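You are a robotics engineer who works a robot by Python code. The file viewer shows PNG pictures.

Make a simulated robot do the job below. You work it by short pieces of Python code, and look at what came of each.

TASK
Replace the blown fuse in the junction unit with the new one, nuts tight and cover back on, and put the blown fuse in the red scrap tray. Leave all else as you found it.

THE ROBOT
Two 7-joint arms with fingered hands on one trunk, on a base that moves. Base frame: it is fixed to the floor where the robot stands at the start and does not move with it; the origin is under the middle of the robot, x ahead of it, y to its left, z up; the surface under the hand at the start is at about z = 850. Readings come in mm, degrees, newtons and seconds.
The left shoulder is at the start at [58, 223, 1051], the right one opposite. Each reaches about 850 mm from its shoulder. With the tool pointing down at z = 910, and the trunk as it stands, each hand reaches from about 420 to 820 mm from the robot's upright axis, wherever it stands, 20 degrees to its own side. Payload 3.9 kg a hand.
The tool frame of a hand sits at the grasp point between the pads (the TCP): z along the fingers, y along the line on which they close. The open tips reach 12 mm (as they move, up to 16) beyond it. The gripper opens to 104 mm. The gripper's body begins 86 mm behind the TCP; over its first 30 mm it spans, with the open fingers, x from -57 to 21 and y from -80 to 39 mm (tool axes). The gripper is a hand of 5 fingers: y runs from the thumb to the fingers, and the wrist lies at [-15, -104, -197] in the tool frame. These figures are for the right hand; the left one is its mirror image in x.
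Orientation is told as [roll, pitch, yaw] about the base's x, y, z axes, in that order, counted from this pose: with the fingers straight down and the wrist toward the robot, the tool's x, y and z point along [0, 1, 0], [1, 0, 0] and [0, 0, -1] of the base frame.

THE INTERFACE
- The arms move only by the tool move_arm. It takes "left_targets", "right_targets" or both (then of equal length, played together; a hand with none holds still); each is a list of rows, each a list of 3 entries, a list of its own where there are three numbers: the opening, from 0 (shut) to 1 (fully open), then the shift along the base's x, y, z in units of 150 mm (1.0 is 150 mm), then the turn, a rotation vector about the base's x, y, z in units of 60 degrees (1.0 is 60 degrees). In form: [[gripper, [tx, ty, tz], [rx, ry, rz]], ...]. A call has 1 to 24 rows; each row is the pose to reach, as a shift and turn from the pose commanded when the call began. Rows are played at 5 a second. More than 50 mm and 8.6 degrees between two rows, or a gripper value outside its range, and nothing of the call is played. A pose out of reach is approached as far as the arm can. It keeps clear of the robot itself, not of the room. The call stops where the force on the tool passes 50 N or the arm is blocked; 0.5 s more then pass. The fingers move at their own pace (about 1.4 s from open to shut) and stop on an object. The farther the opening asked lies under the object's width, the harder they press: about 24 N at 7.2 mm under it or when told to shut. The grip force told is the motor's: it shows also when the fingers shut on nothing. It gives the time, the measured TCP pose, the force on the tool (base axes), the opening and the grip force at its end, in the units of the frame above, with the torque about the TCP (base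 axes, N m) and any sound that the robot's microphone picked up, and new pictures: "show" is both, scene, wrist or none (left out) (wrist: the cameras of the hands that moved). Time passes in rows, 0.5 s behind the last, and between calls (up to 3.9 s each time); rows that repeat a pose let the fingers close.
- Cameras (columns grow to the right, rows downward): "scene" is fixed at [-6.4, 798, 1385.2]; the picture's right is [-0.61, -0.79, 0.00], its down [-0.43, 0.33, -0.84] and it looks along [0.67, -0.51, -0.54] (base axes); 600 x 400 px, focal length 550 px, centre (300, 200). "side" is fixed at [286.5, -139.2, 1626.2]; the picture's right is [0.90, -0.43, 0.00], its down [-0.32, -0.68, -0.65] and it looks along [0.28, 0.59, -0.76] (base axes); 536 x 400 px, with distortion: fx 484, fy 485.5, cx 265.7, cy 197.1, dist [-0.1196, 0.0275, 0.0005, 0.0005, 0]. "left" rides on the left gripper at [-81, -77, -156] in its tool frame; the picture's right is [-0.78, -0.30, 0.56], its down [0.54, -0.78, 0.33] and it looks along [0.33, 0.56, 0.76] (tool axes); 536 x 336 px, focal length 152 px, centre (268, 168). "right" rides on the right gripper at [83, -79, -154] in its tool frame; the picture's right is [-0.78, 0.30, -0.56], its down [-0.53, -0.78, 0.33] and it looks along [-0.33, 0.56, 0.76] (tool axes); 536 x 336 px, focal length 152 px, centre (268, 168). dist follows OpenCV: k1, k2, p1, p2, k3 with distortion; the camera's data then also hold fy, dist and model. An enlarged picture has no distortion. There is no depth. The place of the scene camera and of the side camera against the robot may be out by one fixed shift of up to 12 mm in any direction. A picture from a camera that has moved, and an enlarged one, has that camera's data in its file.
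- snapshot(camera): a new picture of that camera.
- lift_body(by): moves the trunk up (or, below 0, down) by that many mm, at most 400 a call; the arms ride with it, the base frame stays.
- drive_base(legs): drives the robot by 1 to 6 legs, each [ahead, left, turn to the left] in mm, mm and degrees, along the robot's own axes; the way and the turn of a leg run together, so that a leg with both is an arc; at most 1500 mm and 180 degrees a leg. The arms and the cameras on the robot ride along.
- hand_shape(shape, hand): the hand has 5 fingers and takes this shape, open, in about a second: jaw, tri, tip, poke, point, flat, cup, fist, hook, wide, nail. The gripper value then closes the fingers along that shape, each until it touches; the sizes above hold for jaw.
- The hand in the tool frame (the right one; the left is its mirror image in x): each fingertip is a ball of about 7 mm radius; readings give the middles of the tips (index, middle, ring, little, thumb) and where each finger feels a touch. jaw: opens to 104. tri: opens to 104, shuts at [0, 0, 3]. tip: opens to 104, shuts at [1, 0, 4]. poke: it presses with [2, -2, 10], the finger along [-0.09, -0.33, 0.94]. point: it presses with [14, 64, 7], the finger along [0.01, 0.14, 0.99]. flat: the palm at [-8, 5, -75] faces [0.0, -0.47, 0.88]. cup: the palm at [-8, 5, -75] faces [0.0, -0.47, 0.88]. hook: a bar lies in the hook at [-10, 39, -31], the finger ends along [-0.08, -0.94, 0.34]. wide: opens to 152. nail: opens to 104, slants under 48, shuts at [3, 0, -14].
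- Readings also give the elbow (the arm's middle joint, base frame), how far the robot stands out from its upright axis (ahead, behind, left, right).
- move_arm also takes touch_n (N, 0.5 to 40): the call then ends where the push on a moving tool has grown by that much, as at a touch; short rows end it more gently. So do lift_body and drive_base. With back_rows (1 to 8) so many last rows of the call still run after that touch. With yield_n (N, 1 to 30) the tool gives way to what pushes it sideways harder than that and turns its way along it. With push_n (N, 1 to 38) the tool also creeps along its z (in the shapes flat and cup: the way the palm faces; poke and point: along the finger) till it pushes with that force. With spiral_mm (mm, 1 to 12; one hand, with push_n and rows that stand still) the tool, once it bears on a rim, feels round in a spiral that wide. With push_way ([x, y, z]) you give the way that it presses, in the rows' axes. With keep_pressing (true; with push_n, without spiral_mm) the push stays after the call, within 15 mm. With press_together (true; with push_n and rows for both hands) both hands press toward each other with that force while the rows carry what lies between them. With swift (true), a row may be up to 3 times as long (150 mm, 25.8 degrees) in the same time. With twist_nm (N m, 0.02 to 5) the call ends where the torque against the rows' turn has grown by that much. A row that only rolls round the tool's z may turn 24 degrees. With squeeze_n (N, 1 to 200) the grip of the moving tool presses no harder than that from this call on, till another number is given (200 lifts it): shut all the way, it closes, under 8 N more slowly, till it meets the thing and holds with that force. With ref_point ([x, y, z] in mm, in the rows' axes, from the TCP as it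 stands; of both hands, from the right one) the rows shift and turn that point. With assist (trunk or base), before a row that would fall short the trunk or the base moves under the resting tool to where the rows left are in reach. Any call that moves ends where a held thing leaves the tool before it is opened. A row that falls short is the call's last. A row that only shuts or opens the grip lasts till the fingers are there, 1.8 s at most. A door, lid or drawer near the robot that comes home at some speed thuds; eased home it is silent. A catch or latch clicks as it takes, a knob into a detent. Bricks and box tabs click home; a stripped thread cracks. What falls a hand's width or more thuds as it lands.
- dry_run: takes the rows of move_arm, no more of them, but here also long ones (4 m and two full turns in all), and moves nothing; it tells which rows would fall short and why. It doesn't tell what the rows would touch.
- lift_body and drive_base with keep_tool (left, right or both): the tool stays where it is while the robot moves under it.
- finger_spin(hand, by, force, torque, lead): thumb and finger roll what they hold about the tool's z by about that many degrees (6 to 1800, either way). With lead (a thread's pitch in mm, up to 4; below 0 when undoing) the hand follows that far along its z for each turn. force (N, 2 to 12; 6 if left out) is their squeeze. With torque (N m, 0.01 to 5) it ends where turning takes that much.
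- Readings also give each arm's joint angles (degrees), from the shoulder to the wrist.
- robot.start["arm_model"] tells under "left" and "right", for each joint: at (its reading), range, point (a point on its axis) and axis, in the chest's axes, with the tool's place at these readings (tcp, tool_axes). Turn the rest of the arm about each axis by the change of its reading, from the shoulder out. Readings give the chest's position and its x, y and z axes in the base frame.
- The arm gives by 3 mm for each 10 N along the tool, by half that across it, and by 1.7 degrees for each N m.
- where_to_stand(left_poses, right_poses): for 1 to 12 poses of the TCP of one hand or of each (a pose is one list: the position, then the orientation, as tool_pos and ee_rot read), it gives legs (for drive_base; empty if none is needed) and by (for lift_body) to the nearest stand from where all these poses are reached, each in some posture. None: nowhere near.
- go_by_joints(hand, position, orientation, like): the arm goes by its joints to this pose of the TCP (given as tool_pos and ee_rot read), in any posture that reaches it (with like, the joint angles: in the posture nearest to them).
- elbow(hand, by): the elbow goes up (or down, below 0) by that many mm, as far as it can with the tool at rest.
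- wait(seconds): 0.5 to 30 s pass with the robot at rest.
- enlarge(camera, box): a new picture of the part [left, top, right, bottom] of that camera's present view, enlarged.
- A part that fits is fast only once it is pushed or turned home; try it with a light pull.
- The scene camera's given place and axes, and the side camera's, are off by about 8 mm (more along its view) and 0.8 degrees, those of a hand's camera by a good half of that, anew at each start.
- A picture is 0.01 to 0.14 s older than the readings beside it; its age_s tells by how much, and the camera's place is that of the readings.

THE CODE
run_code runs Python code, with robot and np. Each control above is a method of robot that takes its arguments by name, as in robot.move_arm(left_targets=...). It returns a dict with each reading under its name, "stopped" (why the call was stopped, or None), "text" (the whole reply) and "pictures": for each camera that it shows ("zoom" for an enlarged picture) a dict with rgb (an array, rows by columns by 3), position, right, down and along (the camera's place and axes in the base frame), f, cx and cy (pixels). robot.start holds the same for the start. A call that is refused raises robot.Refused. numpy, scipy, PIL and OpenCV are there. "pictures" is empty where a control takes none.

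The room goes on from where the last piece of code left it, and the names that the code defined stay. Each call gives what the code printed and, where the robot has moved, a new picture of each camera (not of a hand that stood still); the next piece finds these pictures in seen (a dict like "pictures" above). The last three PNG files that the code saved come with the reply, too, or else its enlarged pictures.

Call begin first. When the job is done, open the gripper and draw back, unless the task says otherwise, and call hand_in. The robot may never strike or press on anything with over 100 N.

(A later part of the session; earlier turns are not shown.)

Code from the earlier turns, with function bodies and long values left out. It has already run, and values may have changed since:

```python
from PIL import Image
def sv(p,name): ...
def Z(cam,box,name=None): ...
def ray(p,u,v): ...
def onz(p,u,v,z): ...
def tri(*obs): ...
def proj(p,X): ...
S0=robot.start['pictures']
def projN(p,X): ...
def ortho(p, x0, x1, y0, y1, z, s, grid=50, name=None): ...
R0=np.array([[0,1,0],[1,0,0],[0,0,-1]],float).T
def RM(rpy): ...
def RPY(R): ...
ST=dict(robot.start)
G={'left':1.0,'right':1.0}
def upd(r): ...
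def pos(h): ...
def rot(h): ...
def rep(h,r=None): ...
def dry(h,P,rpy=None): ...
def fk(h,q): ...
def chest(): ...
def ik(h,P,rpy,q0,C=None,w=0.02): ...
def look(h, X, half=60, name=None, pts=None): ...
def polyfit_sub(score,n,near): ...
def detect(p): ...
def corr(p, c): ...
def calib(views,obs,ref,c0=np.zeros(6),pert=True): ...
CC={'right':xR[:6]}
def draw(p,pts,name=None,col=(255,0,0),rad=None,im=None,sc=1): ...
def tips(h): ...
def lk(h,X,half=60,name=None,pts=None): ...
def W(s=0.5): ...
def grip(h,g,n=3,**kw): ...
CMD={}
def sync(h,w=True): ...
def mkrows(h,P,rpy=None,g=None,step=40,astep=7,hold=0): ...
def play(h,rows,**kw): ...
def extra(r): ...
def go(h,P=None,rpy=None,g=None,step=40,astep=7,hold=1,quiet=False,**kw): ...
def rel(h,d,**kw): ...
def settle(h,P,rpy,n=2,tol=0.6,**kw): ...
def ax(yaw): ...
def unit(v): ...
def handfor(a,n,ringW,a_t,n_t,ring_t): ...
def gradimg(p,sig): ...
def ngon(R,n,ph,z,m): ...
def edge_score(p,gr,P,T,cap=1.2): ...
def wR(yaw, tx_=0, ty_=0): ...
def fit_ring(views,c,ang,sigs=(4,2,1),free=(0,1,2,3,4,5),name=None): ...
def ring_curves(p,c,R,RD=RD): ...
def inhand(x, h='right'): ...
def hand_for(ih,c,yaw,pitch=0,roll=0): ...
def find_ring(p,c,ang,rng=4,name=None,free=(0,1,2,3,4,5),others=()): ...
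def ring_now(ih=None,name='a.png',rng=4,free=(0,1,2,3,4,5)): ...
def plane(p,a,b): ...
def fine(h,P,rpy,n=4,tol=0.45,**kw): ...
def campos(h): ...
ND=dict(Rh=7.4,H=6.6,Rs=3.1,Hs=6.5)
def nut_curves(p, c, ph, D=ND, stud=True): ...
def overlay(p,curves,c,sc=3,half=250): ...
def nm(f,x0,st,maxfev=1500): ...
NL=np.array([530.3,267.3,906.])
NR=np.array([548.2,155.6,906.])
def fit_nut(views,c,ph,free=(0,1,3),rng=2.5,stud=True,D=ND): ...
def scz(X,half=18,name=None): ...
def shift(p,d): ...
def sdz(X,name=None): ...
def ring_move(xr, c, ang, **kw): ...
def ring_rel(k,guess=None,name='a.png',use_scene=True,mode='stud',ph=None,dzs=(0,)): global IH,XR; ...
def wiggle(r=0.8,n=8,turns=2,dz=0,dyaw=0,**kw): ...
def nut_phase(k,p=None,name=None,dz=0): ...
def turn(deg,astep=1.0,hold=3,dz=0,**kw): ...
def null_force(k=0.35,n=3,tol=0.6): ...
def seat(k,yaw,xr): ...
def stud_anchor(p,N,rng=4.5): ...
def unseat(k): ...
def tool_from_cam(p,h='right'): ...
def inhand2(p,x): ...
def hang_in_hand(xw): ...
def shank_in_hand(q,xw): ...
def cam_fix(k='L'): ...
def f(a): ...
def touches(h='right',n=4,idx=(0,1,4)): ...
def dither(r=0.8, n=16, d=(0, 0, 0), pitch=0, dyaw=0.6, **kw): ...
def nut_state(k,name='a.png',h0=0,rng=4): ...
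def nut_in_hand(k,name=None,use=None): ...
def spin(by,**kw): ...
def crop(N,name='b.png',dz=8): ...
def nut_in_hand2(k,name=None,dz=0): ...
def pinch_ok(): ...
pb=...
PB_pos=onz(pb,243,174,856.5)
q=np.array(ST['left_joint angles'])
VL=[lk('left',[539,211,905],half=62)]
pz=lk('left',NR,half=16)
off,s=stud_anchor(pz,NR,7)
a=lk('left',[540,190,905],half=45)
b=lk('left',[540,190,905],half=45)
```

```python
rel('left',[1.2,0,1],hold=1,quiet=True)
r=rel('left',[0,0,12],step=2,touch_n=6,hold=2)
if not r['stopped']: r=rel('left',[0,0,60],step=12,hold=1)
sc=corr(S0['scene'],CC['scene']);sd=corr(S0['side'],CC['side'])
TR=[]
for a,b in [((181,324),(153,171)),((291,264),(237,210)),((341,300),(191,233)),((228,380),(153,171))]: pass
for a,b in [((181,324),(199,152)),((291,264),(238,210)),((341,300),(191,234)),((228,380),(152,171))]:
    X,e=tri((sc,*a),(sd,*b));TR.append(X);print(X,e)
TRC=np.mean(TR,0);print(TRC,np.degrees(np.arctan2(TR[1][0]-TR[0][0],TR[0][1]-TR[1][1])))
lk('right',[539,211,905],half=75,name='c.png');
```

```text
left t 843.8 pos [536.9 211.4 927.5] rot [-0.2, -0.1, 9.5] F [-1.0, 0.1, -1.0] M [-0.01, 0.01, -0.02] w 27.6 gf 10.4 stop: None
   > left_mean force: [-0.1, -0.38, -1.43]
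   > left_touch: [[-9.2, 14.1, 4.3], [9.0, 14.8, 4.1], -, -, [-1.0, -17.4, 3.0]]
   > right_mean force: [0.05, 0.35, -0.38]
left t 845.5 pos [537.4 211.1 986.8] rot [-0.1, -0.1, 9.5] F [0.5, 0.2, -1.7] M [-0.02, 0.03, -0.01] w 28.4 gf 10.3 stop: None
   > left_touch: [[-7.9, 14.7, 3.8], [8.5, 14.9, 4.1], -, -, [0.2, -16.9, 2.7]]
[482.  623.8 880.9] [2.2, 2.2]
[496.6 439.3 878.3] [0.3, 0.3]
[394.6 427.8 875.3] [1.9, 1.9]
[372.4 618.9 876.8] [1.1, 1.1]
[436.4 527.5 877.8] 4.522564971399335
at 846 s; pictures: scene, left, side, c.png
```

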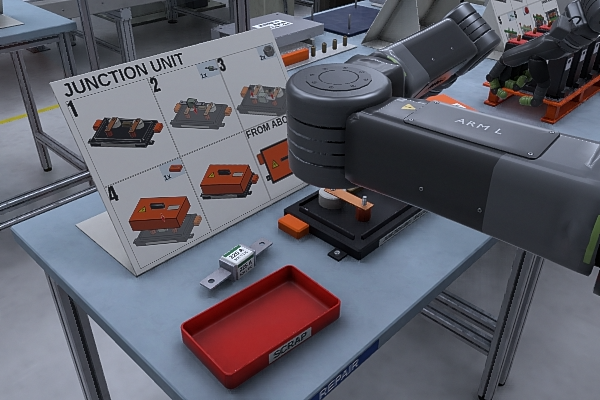

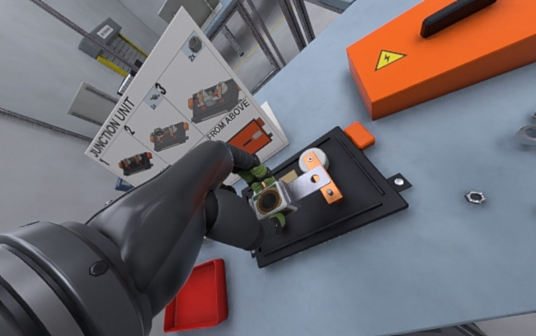

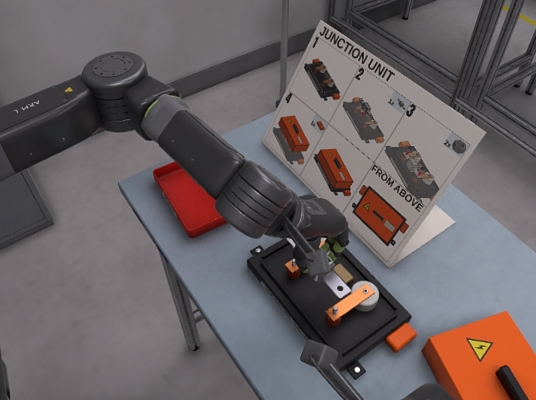

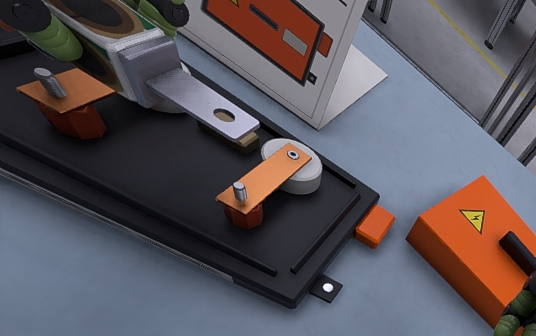

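```python
go('left',[436,525,975],[0,0,6],step=22,quiet=True)
go('left',[436,525,925],[0,0,6],step=12,hold=2);W()
p=lk('left',[436,527,880],half=110)
draw(p,TR+[TRC,[436,525,853]],'a.png',sc=2);
```

```text
left t 851.5 pos [435.3 527.  925.2] rot [0.1, 0.3, 5.8] F [-0.5, 0.0, -2.6] M [0.0, -0.01, -0.04] w 26.7 gf 10.0 stop: None
   > left_mean force: [-0.01, -0.06, -1.43]
   > left_touch: [[-8.3, 15.4, 3.7], [9.8, 15.3, 3.9], -, -, [1.7, -16.5, 3.0]]
   > right_mean force: [0.18, -0.11, -0.14]
at 852 s; pictures: scene, left, side, a.png
```

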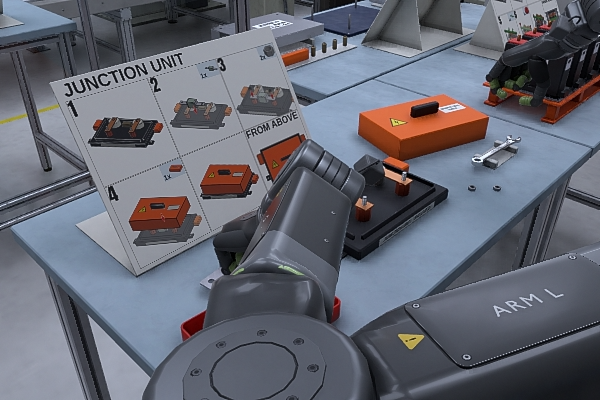

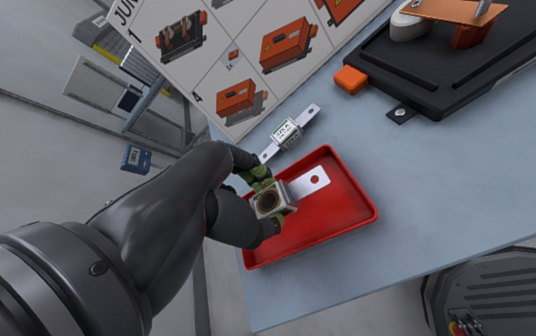

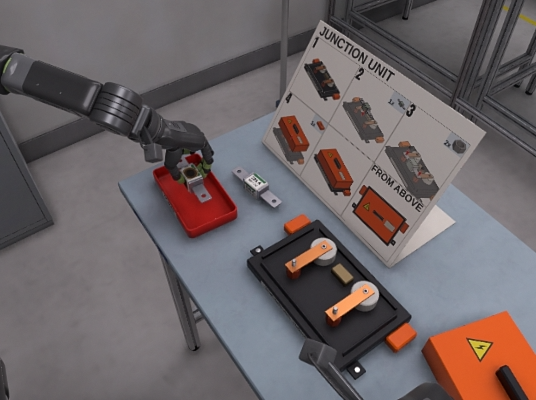

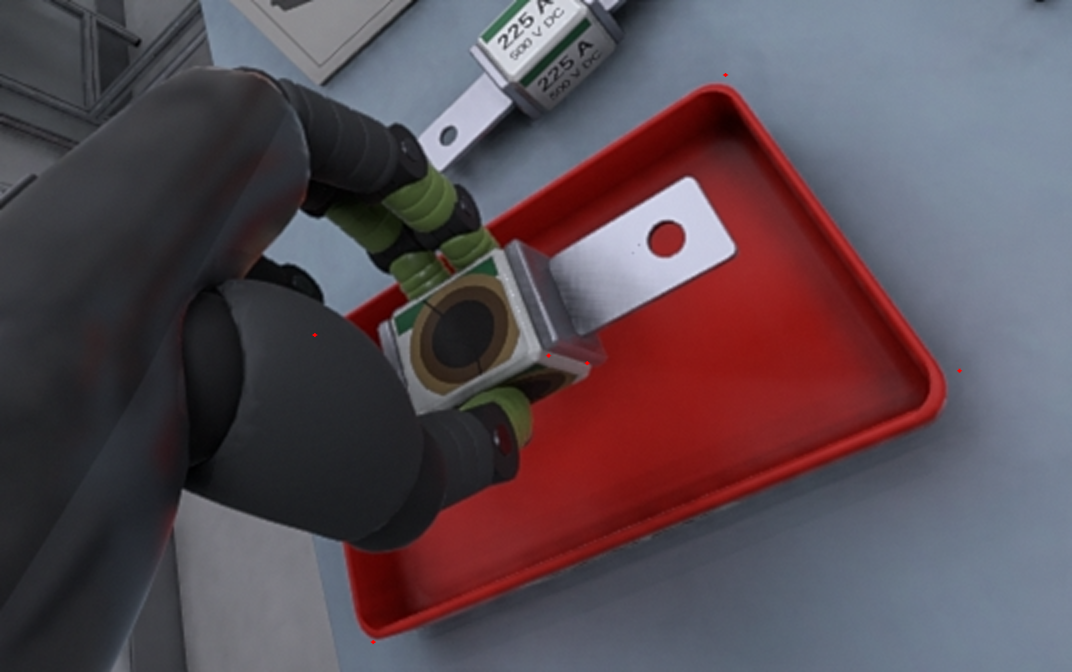

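```python
go('left',[436,525,890],None,step=8,touch_n=4,hold=1,quiet=True)
r=go('left',[436,525,868],None,step=1.5,touch_n=3,hold=1);W();rep('left')
if r['stopped']:
    r=play('left',[[g,[0,0,0],[0,0,0]] for g in (0.36,0.36,0.44,0.44,0.44)]);rep('left')
    rel('left',[0,0,70],step=12,quiet=True)
    go('left',[520,540,960],[0,0,5],g=0.52,hold=2,step=20);W()
    n1=lk('left',[565,490,868],half=70)
    go('left',[560,530,935],[0,0,-15],hold=2,step=20);W()
    n2=lk('left',[565,490,868],half=70)
    Image.fromarray(np.hstack([n1['rgb'],n2['rgb']])).save('a.png')
Z('side',[140,140,250,240],'b.png');
```

```text
left t 856.6 pos [434.3 526.8 877.9] rot [0.1, 0.2, 5.8] F [-0.8, -0.4, -0.1] M [-0.02, -0.05, 0.0] w 28.7 gf 9.6 stop: stopped in row 11 (left hand): the force on the tool changed by as much as was asked; the commanded pose now lies on the row's line, as far along as the tool got
   > left_touch: [[-7.7, 15.0, 3.8], [8.9, 15.3, 4.1], -, -, [-0.1, -18.0, 1.5]]
   > stopped in row 11 (left hand): the force on the tool changed by as much as was asked; the commanded pose now lies on the row's line, as far along as the tool got
left t 857.2 pos [434.1 526.6 877.8] rot [0.1, 0.2, 5.8] F [-1.3, 0.4, -1.1] M [0.04, -0.04, 0.0] w 28.7 gf 10.1 stop: None
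left t 859.3 pos [434.1 526.4 878.1] rot [0.1, 0.2, 5.8] F [0.2, -0.2, 0.9] M [0.06, -0.01, 0.0] w 44.8 gf 0.1 stop: None
left t 862.6 pos [519.7 538.1 960. ] rot [-0.2, -0.1, 5.4] F [0.2, -0.1, 0.3] M [0.01, 0.0, 0.02] w 52.1 gf 0.1 stop: None
   > left_mean force: [0.24, 0.23, 0.33]
   > right_mean force: [-0.52, -0.17, 0.09]
left t 864.3 pos [561.  529.2 935.4] rot [0.0, -0.1, -15.0] F [-0.2, 0.0, -0.6] M [0.0, -0.01, -0.01] w 52.1 gf 0.0 stop: None
   > left_mean force: [0.44, 0.06, -0.08]
   > right_mean force: [0.28, -0.15, 0.17]
at 865 s; pictures: scene, left, side, a.png, b.png
```

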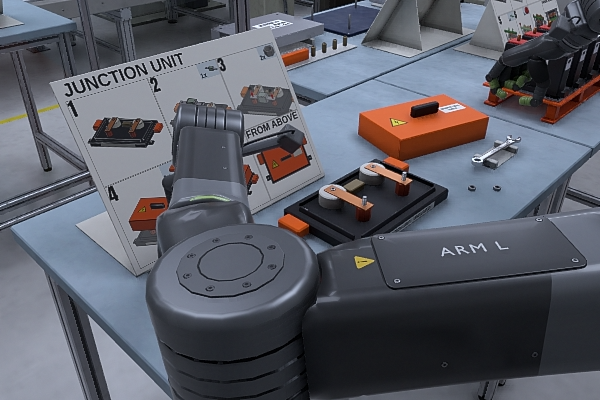

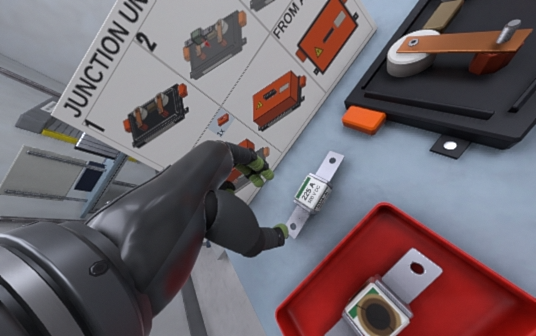

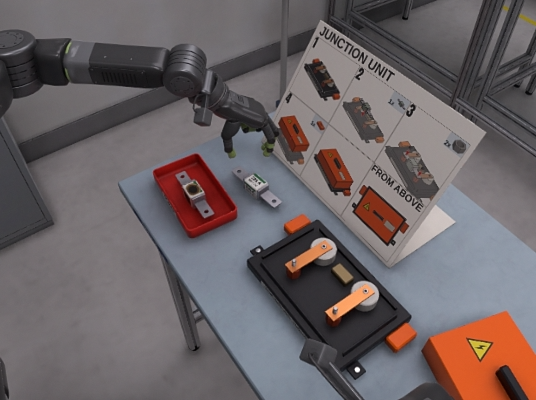

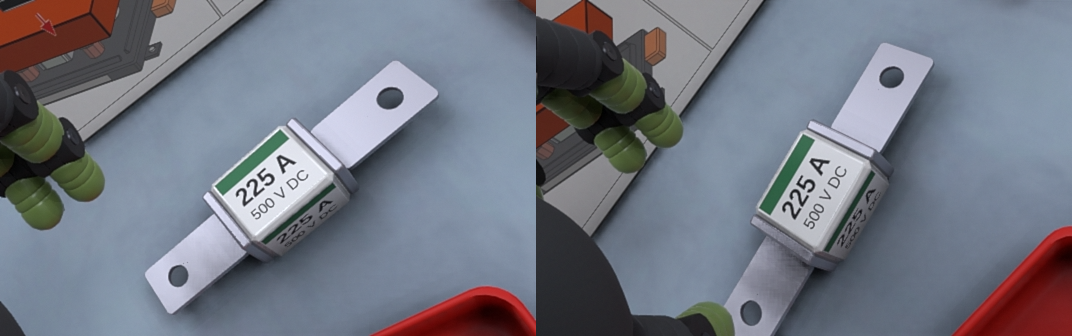

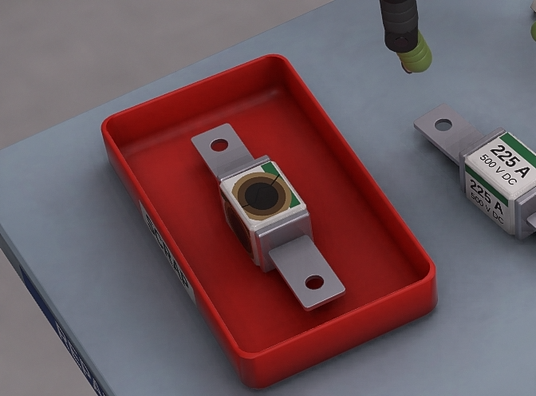

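```python
HA,e=tri((n1,390,98),(n2,355,77));print(HA,e)
HB,e=tri((n1,178,275),(n2,214,313));print(HB,e,np.linalg.norm(HA-HB))
HA2=(onz(n1,390,98,868)+onz(n2,355,77,868))/2;HB2=(onz(n1,178,275,868)+onz(n2,214,313,868))/2;print(HA2,HB2,np.linalg.norm(HA2-HB2))
FC=(HA+HB)/2;FY=np.degrees(np.arctan2(HA[0]-HB[0],HB[1]-HA[1]));print(FC,FY)
print('top corners',tri((n1,279,127),(n2,266,135)),tri((n1,265,241),(n2,281,247)))
ortho(n1,FC[0]-35,FC[0]+35,FC[1]-75,FC[1]+75,FC[2],6,10,'a.png');
```

```text
[573.9 438.5 868.1] [0.1, 0.1]
[544.5 547.6 866.9] [0.3, 0.3] 113.00669883575345
[573.9 438.5 868. ] [544.1 547.2 868. ] 112.7218199519358
[559.2 493.  867.5] 15.064874375390026
top corners (array([579.6, 480.1, 877.8]), [0.6, 0.6]) (array([565.5, 520.3, 800.8]), [0.7, 0.7])
at 865 s; pictures: a.png
```

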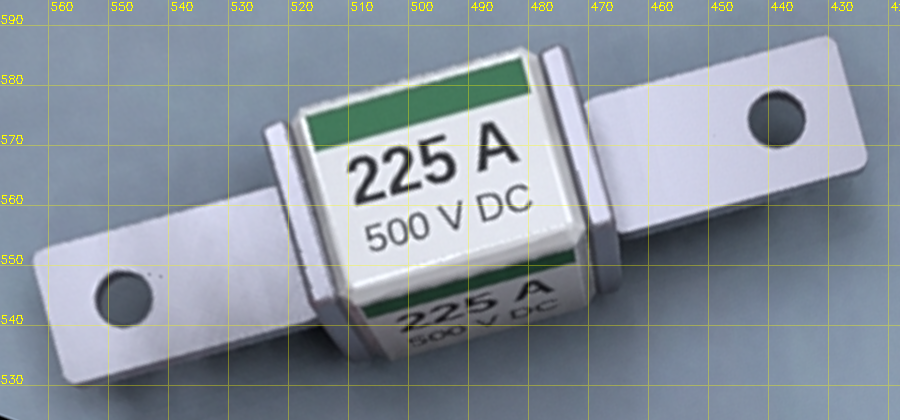

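```python
import inspect
print(CMD, G)
print(pos('left'), pos('right'))
```

```text
{'right': (array([ 500.,  -60., 1000.]), array([[-0.1,  1. ,  0. ],
       [ 1. ,  0.1,  0. ],
       [ 0. ,  0. , -1. ]])), 'left': (array([560., 530., 935.]), array([[ 0.3,  1. ,  0. ],
       [ 1. , -0.3, -0. ],
       [-0. , -0. , -1. ]]))} {'left': 0.52, 'right': 0.25}
[561.5 529.3 935.3] [ 502.   -62.3 1001. ]
at 865 s; pictures: none, as the robot has not moved
```

```python
print(FC,FY)
r=W();rep('left');print(ST['left_fingertips'])
p=corr(robot.snapshot(camera='left')['pictures']['left'],CC['left']);sv(p,'a.png')
q=lk('left',np.r_[FC[:2],867.5],half=90,name='b.png')
im=ortho(q,510,610,410,570,867.5,5,20,'c.png')
```

```text
[559.2 493.  867.5] 15.064874375390026
left t 865.3 pos [561.4 529.2 935.3] rot [0.0, -0.1, -14.9] F [-0.3, -0.5, 0.4] M [-0.02, 0.0, -0.03] w 52.1 gf 0.0 stop: None
[[-9.3, 34.1, 4.0], [8.4, 34.0, 4.5], [24.8, -7.4, -56.2], [36.1, -8.3, -61.9], [0.0, -34.2, 3.3]]
at 865 s; pictures: scene, side, a.png, b.png, c.png
```

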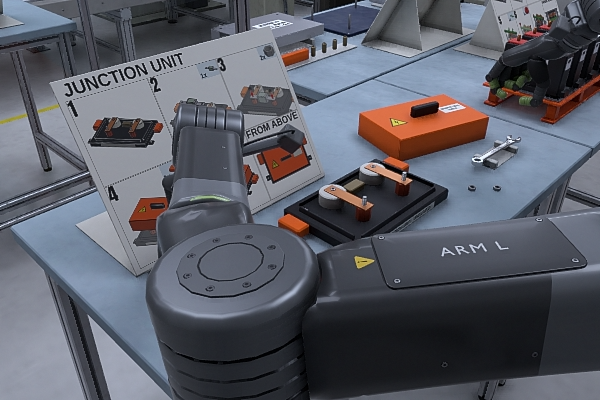

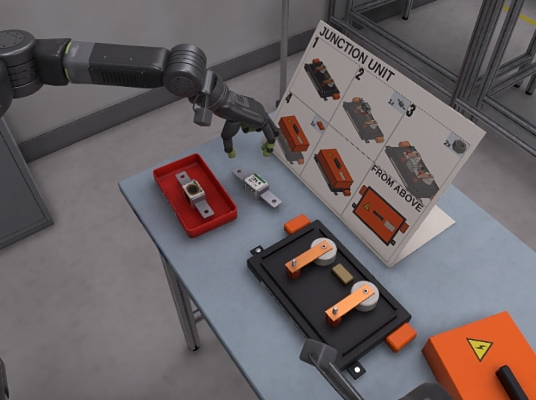

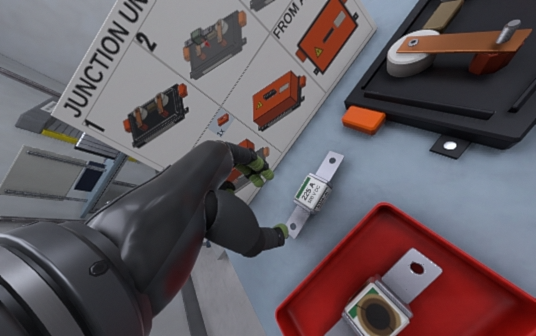

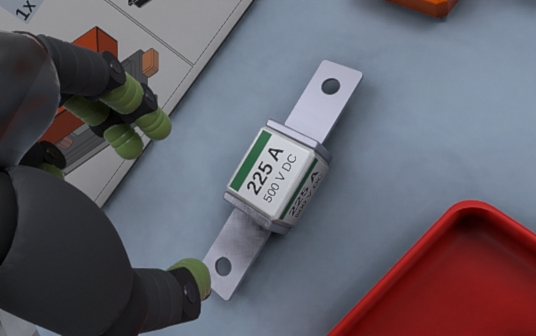

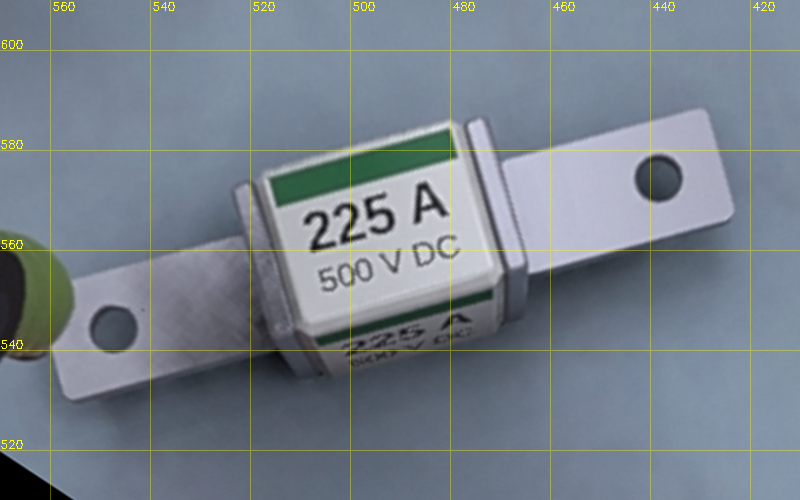

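```python
for uv in [(228,250),(300,172),(345,100),(375,35)]:
    print(onz(p,*uv,850).round(0))
go('left',[555,515,950],[0,0,0],g=0.5)
settle('left',[FC[0],FC[1],930],[0,0,FY])
q=lk('left',np.r_[FC[:2],867.5],half=90,name='b.png')
im=ortho(q,510,610,410,570,867.5,5,20,'c.png')
```

```text
[602. 692. 850.]
[609. 485. 850.]
[645. 342. 850.]
[695. 217. 850.]
left t 866.5 pos [556.4 512.9 950.2] rot [0.0, -0.3, 0.1] F [0.4, -0.2, -0.1] M [0.0, -0.01, -0.03] w 51.5 gf 0.1 stop: None
left t 869.4 pos [559.3 491.3 929.7] rot [-0.1, 0.1, 15.2] F [0.4, -0.4, 0.4] M [0.01, 0.0, 0.0] w 51.5 gf 0.0 stop: None
at 869 s; pictures: scene, left, side, b.png, c.png
```

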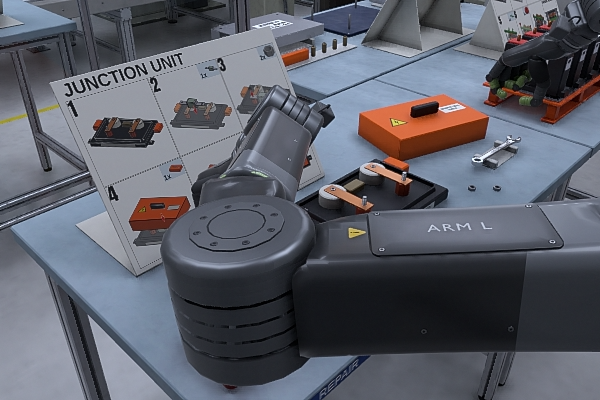

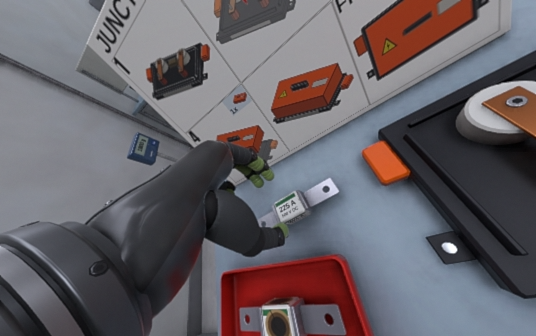

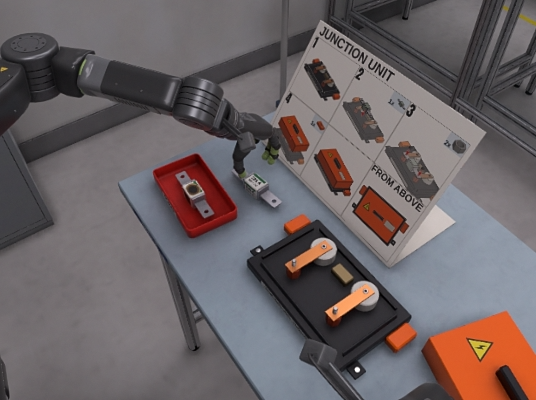

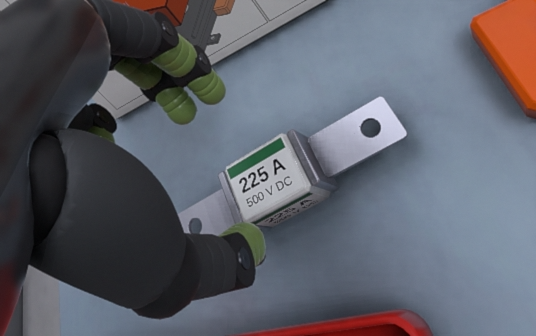

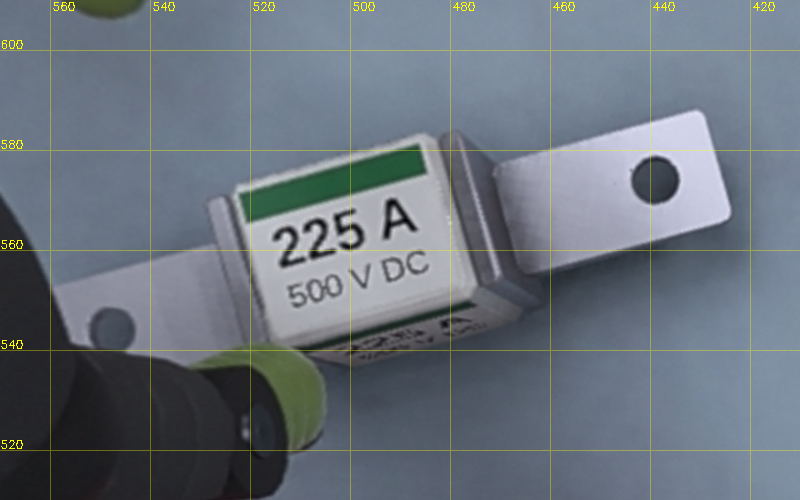

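```python
p=seen['left'];p=corr(p,CC['left'])
print([onz(p,*uv,850).round(0).tolist() for uv in [(232,187),(270,167),(380,108)]])
settle('left',[FC[0],FC[1],900],[0,0,FY],touch_n=4)
settle('left',[FC[0],FC[1],875],[0,0,FY],touch_n=3,step=5)
q=lk('left',np.r_[FC[:2],867.5],half=70,name='b.png')
im=ortho(q,510,610,410,570,867.5,5,20,'c.png')
```

```text
[[637.0, 638.0, 850.0], [649.0, 533.0, 850.0], [674.0, 338.0, 850.0]]
left t 873.0 pos [561.  494.  897.4] rot [-0.1, 0.1, 15.2] F [0.3, -0.2, 1.5] M [0.03, 0.01, -0.01] w 51.5 gf 0.0 stop: None
left t 876.5 pos [560.6 493.1 874.5] rot [-0.1, 0.1, 15.2] F [0.0, -0.2, 0.9] M [-0.02, 0.0, 0.0] w 51.5 gf 0.0 stop: None
at 876 s; pictures: scene, left, side, b.png, c.png
```

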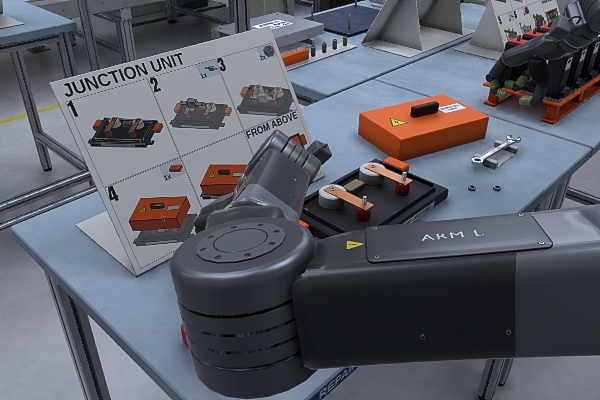

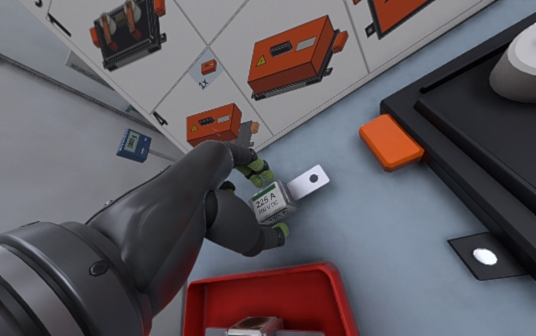

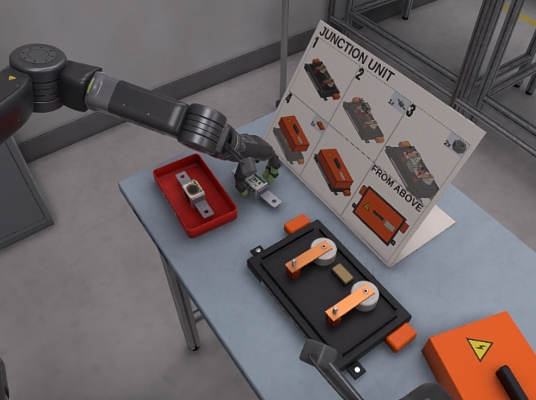

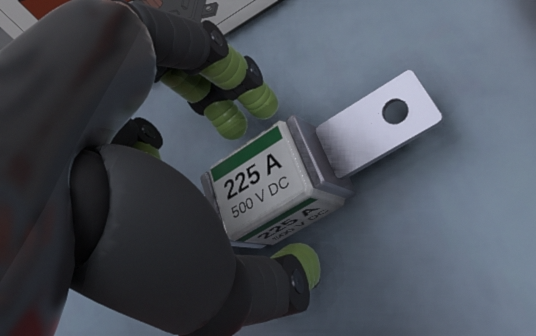

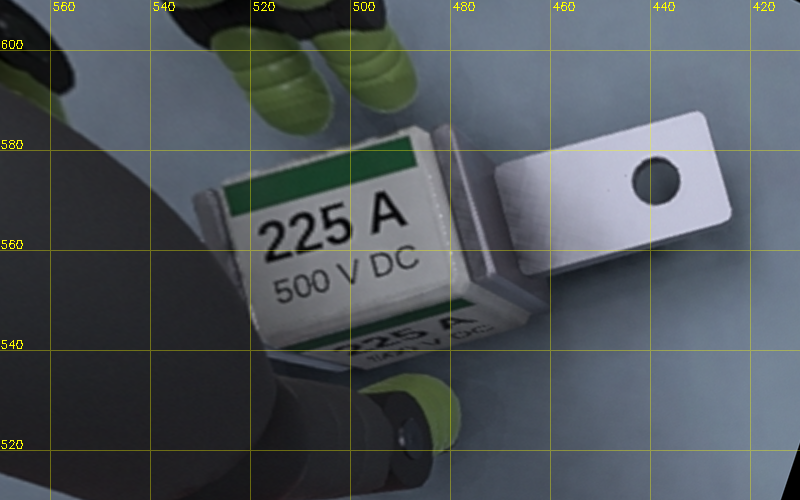

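```python
grip('left',0.0,n=6,squeeze_n=10);touches('left',n=2)
q0=lk('left',np.r_[FC[:2],867.5],half=70,name='a.png');T0=(pos('left'),rot('left'))
rel('left',[0,0,30],step=8,hold=2);touches('left',n=2)
q1=lk('left',np.r_[FC[:2],867.5+30],half=70,name='b.png')
im=ortho(q1,510,610,410,570,867.5+pos('left')[2]-T0[0][2],5,20,'c.png')
```

```text
left t 879.0 pos [560.6 493.  874.4] rot [0.0, 0.1, 15.2] F [-0.5, -0.1, -0.4] M [0.01, 0.01, 0.03] w 27.3 gf 9.7 stop: None
   > left_mean force: [-0.06, -0.02, 0.06]
   > left_touch: [[-9.6, 14.1, 4.3], [9.1, 12.7, 4.2], -, -, [0.0, -18.3, 2.7]]
   > right_mean force: [0.0, 0.13, -0.08]
touch [[-8.6, 13.8, 4.0], [9.5, 13.0, 3.9], [-0.0, -17.9, 3.0]] F [-0.2  0.  -0.2] w 27.3 gf 9.6
left t 881.3 pos [559.8 493.1 902.5] rot [-0.1, 0.1, 15.2] F [0.3, 0.0, -1.5] M [-0.02, 0.01, -0.01] w 27.3 gf 10.2 stop: None
   > left_mean force: [-0.42, 0.29, -1.74]
   > left_touch: [[-8.2, 13.8, 4.2], [8.8, 13.2, 3.8], -, -, [-0.1, -17.9, 3.4]]
   > right_mean force: [0.03, 0.17, 0.54]
touch [[-9.0, 14.0, 3.8], [8.8, 13.2, 4.2], [-0.4, -18.2, 3.2]] F [ 0.1 -0.  -1.4] w 27.3 gf 9.9
at 882 s; pictures: scene, left, side, a.png, b.png, c.png
```

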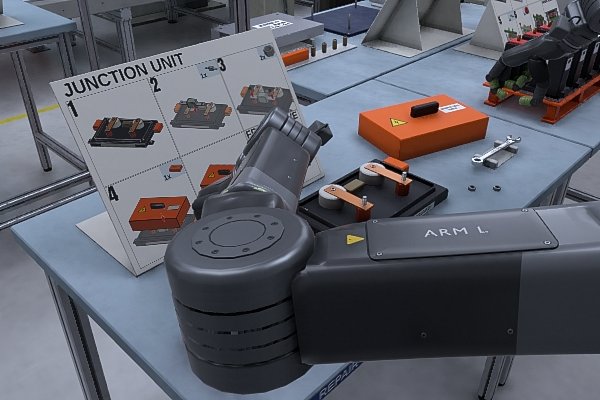

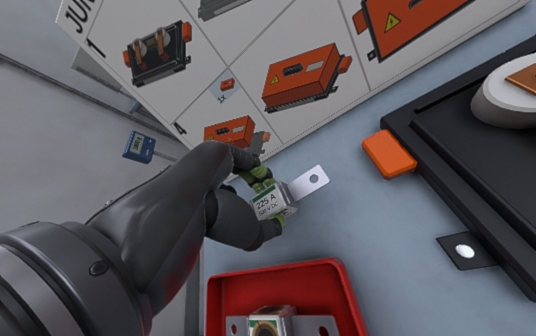

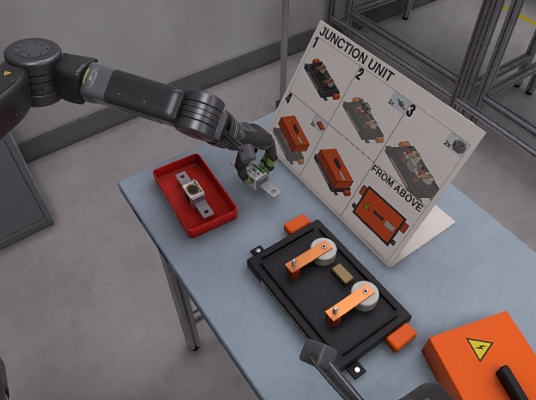

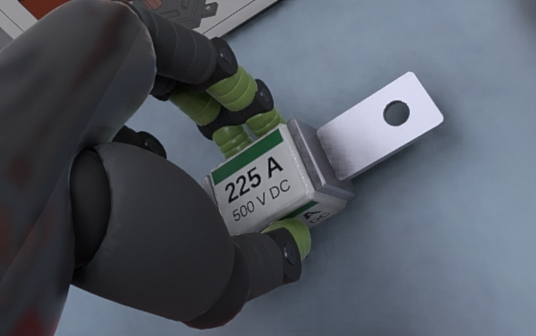

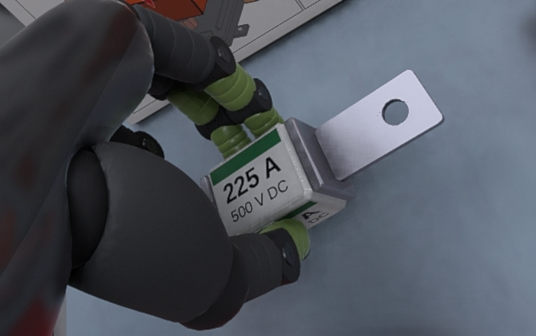

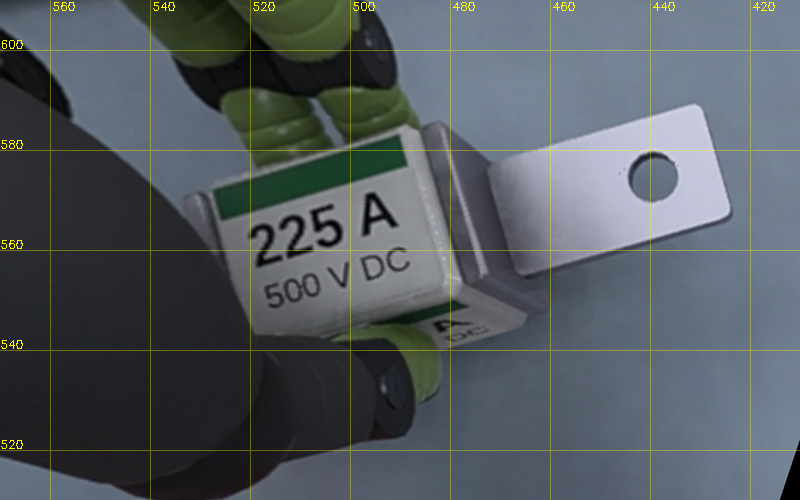

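```python
go('left',[FC[0]-10,FC[1],965],[0,0,FY],step=20)
go('left',[530,300,965],[0,0,9.3],step=25)
settle('left',[537,211.4,940],[0,0,9.3],step=15,touch_n=4)
q1=lk('left',NR+[0,0,10],half=45,name='a.png')
s=sdz((NL+NR)/2+[0,0,15],'b.png')
pr=corr(robot.snapshot(camera='right')['pictures']['right'],CC['right']);sv(pr,'c.png')
```

```text
left t 883.6 pos [549.8 492.2 962.9] rot [0.3, 0.4, 14.7] F [-0.1, 0.4, -2.6] M [0.02, -0.03, 0.02] w 27.3 gf 9.9 stop: None
   > left_touch: [[-9.0, 13.7, 4.4], [9.3, 12.9, 3.9], -, -, [0.3, -18.6, 3.5]]
left t 885.9 pos [531.7 299.3 965.7] rot [0.2, 0.2, 9.3] F [-0.4, 0.9, -1.5] M [-0.03, -0.01, 0.0] w 26.6 gf 9.6 stop: None
   > left_touch: [[-9.6, 14.7, 3.2], [9.1, 14.1, 3.9], -, -, [0.0, -18.2, 3.2]]
left t 891.9 pos [537.6 212.7 940.7] rot [-0.1, -0.2, 9.4] F [-0.1, 0.0, -2.1] M [-0.04, 0.0, -0.03] w 26.6 gf 9.6 stop: None
at 892 s; pictures: scene, left, side, a.png, b.png, c.png
```

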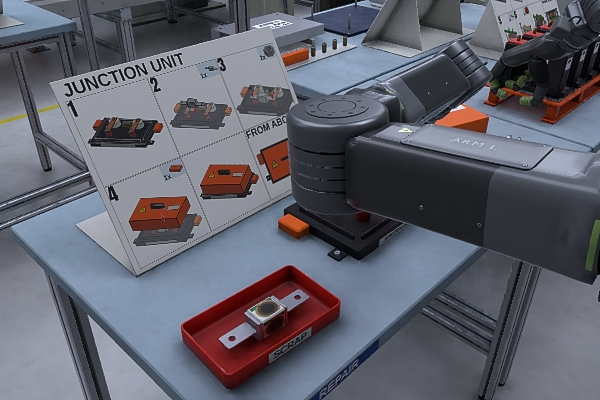

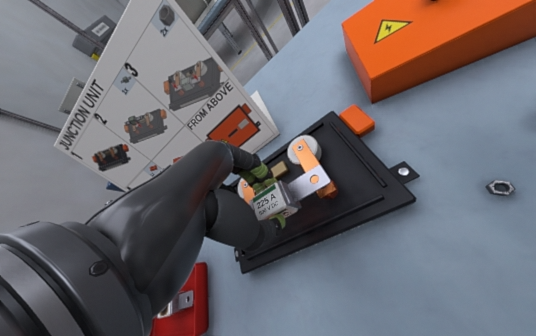

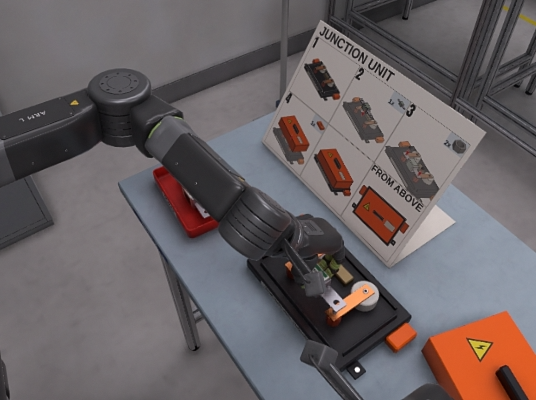

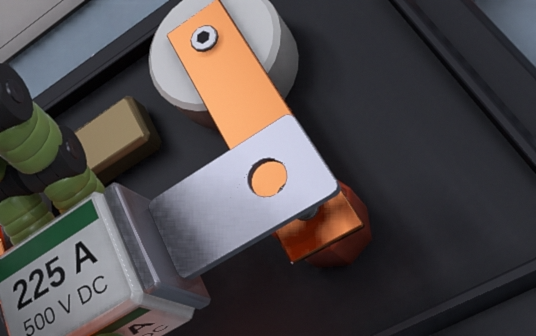

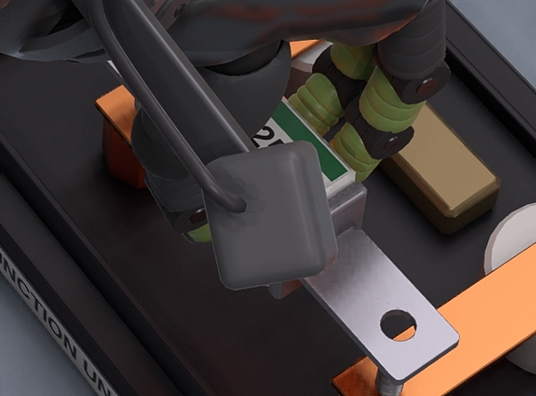

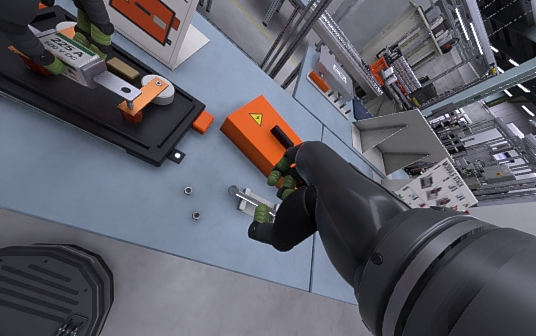

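```python
# in-hand ortho views (hand frame), then and now
def handview(q,ztool,name=None,h='left'):
    P,R=q['tp'],q['tR'];qq=dict(q)
    M=R0@R.T
    qq['position']=M@(q['position']-P);qq['right']=M@q['right'];qq['down']=M@q['down'];qq['along']=M@q['along']
    return qq
qn=lk('left',pos('left')+[0,0,-7],half=70)
A=handview(q0,0);B=handview(qn,0)
ia=ortho(A,-25,25,-75,25,-6.9,8,10);ib=ortho(B,-25,25,-75,25,-6.9,8,10)
Image.fromarray(np.vstack([ia,ib])).save('a.png')
ia=ortho(A,-25,25,-75,25,7.6,8,10);ib=ortho(B,-25,25,-75,25,7.6,8,10)
Image.fromarray(np.vstack([ia,ib])).save('b.png')
z=lk('right',(NL+NR)/2+[0,0,15],half=75,name='c.png')
```

```text
at 892 s; pictures: a.png, b.png, c.png
```

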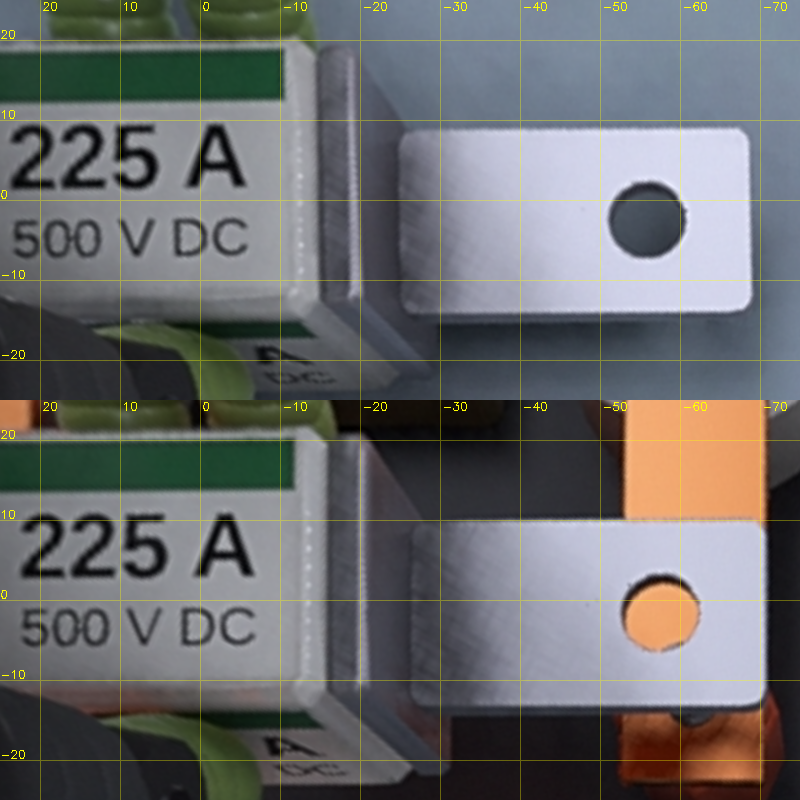

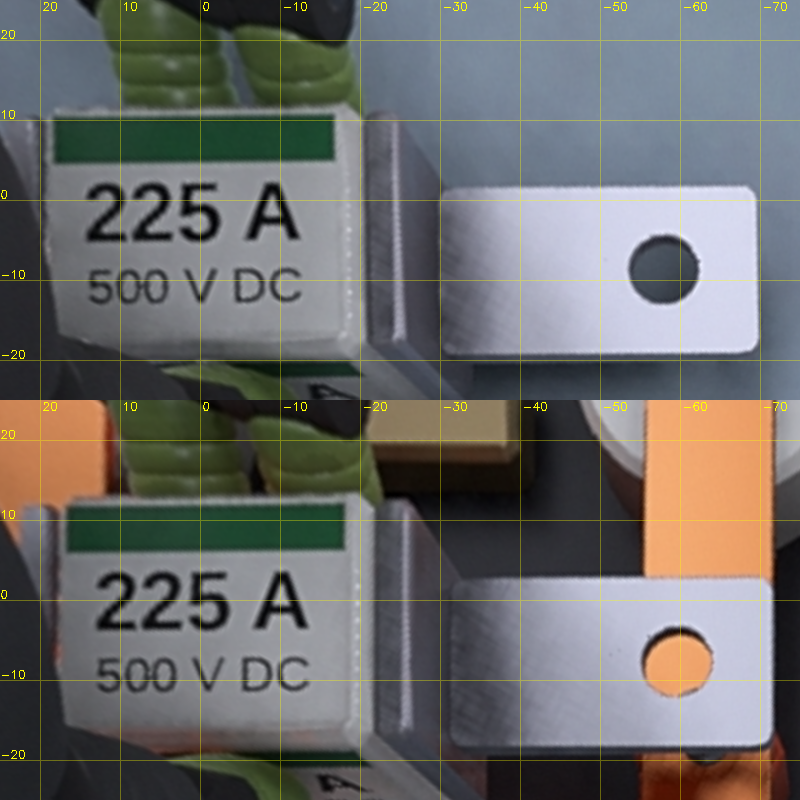

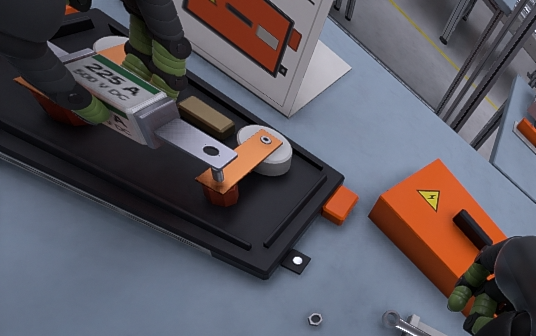

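```python
print(ND, ST['left_elbow'], ST['left_joints'] if 'left_joints' in ST else [k for k in ST if 'joint' in k])
def blade_curves(c,ang,side=-1):
    # c = centre of right hole (top face), ang = yaw, pitch(left end up), roll
    R=wR(*ang)  # x axis = along the fuse toward the left
    P,T=ngon(4.85,36,0,0,1)
    t=np.linspace(-11,28,30);E=[np.c_[t,np.full(30,s*11.4),np.zeros(30)] for s in(1,-1)]
    t=np.linspace(-9.5,9.5,14);E.append(np.c_[np.full(14,-13.0),t,np.zeros(14)])
    TT=[np.tile([1,0,0],(30,1))]*2+[np.tile([0,1,0],(14,1))]
    P=np.vstack([P]+E);T=np.vstack([T]+TT);w=np.r_[np.full(36,1.5),np.ones(74)]
    return c+P@R.T,T@R.T,w
def fit_blade(vs,x0,free=(0,1,2,3,4,5),rng=3):
    x=np.array(x0,float);free=list(free)
    for sig in(2.5,1.2):
        grs=[gradimg(v,sig) for v in vs]
        def sc(x):
            P,T,w=blade_curves(x[:3],x[3:]);return sum((edge_score(v,g,P,T)*w).sum()/w.sum() for v,g in zip(vs,grs))
        if sig>2:
            g=np.arange(-rng,rng+.1,.75)
            x=max((x+[a,b,0,0,0,0] for a in g for b in g),key=sc)
        def f(y):
            z=x.copy();z[free]=y;return -sc(z)
        r=nm(f,x[free],np.array([.5,.5,.5,.5,1,1])[free]);x[free]=r.x
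    return x,-r.fun/len(vs)
c0=pos('left')+rot('left')@np.array([-57.2,-1.6,6.9])
vl=lk('left',c0,half=30);vr=lk('right',c0,half=25);vsd=sdz(c0)
for v in(vl,vr,vsd):
    print(fit_blade([v],np.r_[c0,9.4,0,0],free=(0,1,3)))
x,s=fit_blade([vl,vr,vsd],np.r_[c0,9.4,0,0]);print(x,s)
Image.fromarray(np.hstack([overlay(v,[blade_curves(x[:3],x[3:])],x[:3],2,220) for v in(vl,vr,vsd)])).save('a.png')
```

```text
{'Rh': np.float64(7.108538934304337), 'H': np.float64(5.973974207262523), 'Rs': np.float64(3.010693621794652), 'Hs': np.float64(6.101342884846421)} [334.9, 500.2, 1150.5] ['left_joint angles', 'right_joint angles', "right joints allow a turn about the tool's z of", "left joints allow a turn about the tool's z of"]
(array([545.3, 155.4, 933.9,   9.5,   0. ,   0. ]), np.float64(1.0892193235982888))
(array([547.4, 156.4, 933.9,  10.3,   0. ,   0. ]), np.float64(1.3249058886796437))
(array([546.3, 155.8, 933.9,  10.1,   0. ,   0. ]), np.float64(1.2083902682120478))
[544.5 153.4 938.8  10.2  -1.4   1. ] 0.8409042036975066
at 892 s; pictures: a.png
```

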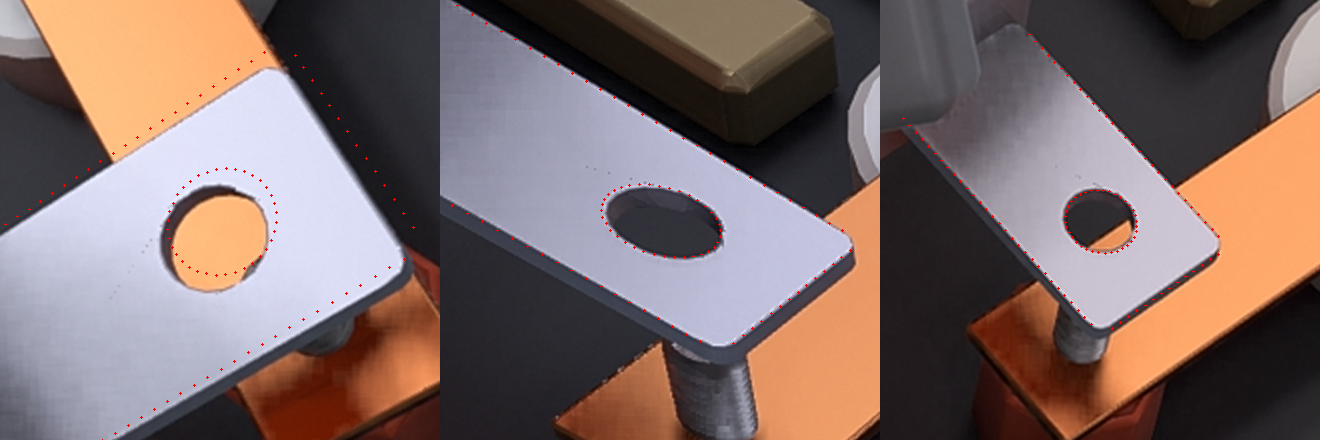

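```python
rel('left',[0,0,20],step=10,quiet=True)
r=upd(robot.elbow(hand='left',by=-110));rep('left');extra(r);print(ST['left_elbow'],ST['left_joint angles'])
W()
c0=pos('left')+rot('left')@np.array([-57.2,-1.6,6.9])
vl=lk('left',NR+[0,0,15],half=40);vr=lk('right',NR+[0,0,20],half=35);vsd=sdz(NR+[0,0,20])
vs=scz(NL+[0,0,15],name='b.png')
ims=[]
for v in(vl,vr,vsd):
    off,s=stud_anchor(v,NR);print(off,s)
    P,T=ngon(ND['Rs'],30,0,ND['Hs'],1)
    ims.append(overlay(v,[(P+NR+off,T,np.ones(30))],NR+[0,0,10],2,220))
Image.fromarray(np.hstack(ims)).save('a.png')
```

```text
left t 894.0 pos [538.5 212.1 960.2] rot [0.0, 0.0, 9.4] F [0.5, -0.6, -1.3] M [-0.02, -0.02, 0.0] w 26.9 gf 10.4 stop: None
   > left_touch: [[-9.2, 13.8, 3.8], [8.4, 13.9, 3.7], -, -, [-0.4, -18.2, 2.4]]
[314.7, 476.0, 1057.2] [67.2, 13.4, -62.7, 94.1, 28.8, -100.5, 69.3]
[-2.1  2.   0. ] 1.0846304304650076
[1.1 1.3 0. ] 1.1779096977010082
[-0.2  0.7  0. ] 1.0085426670577933
at 895 s; pictures: scene, left, side, b.png, a.png
```

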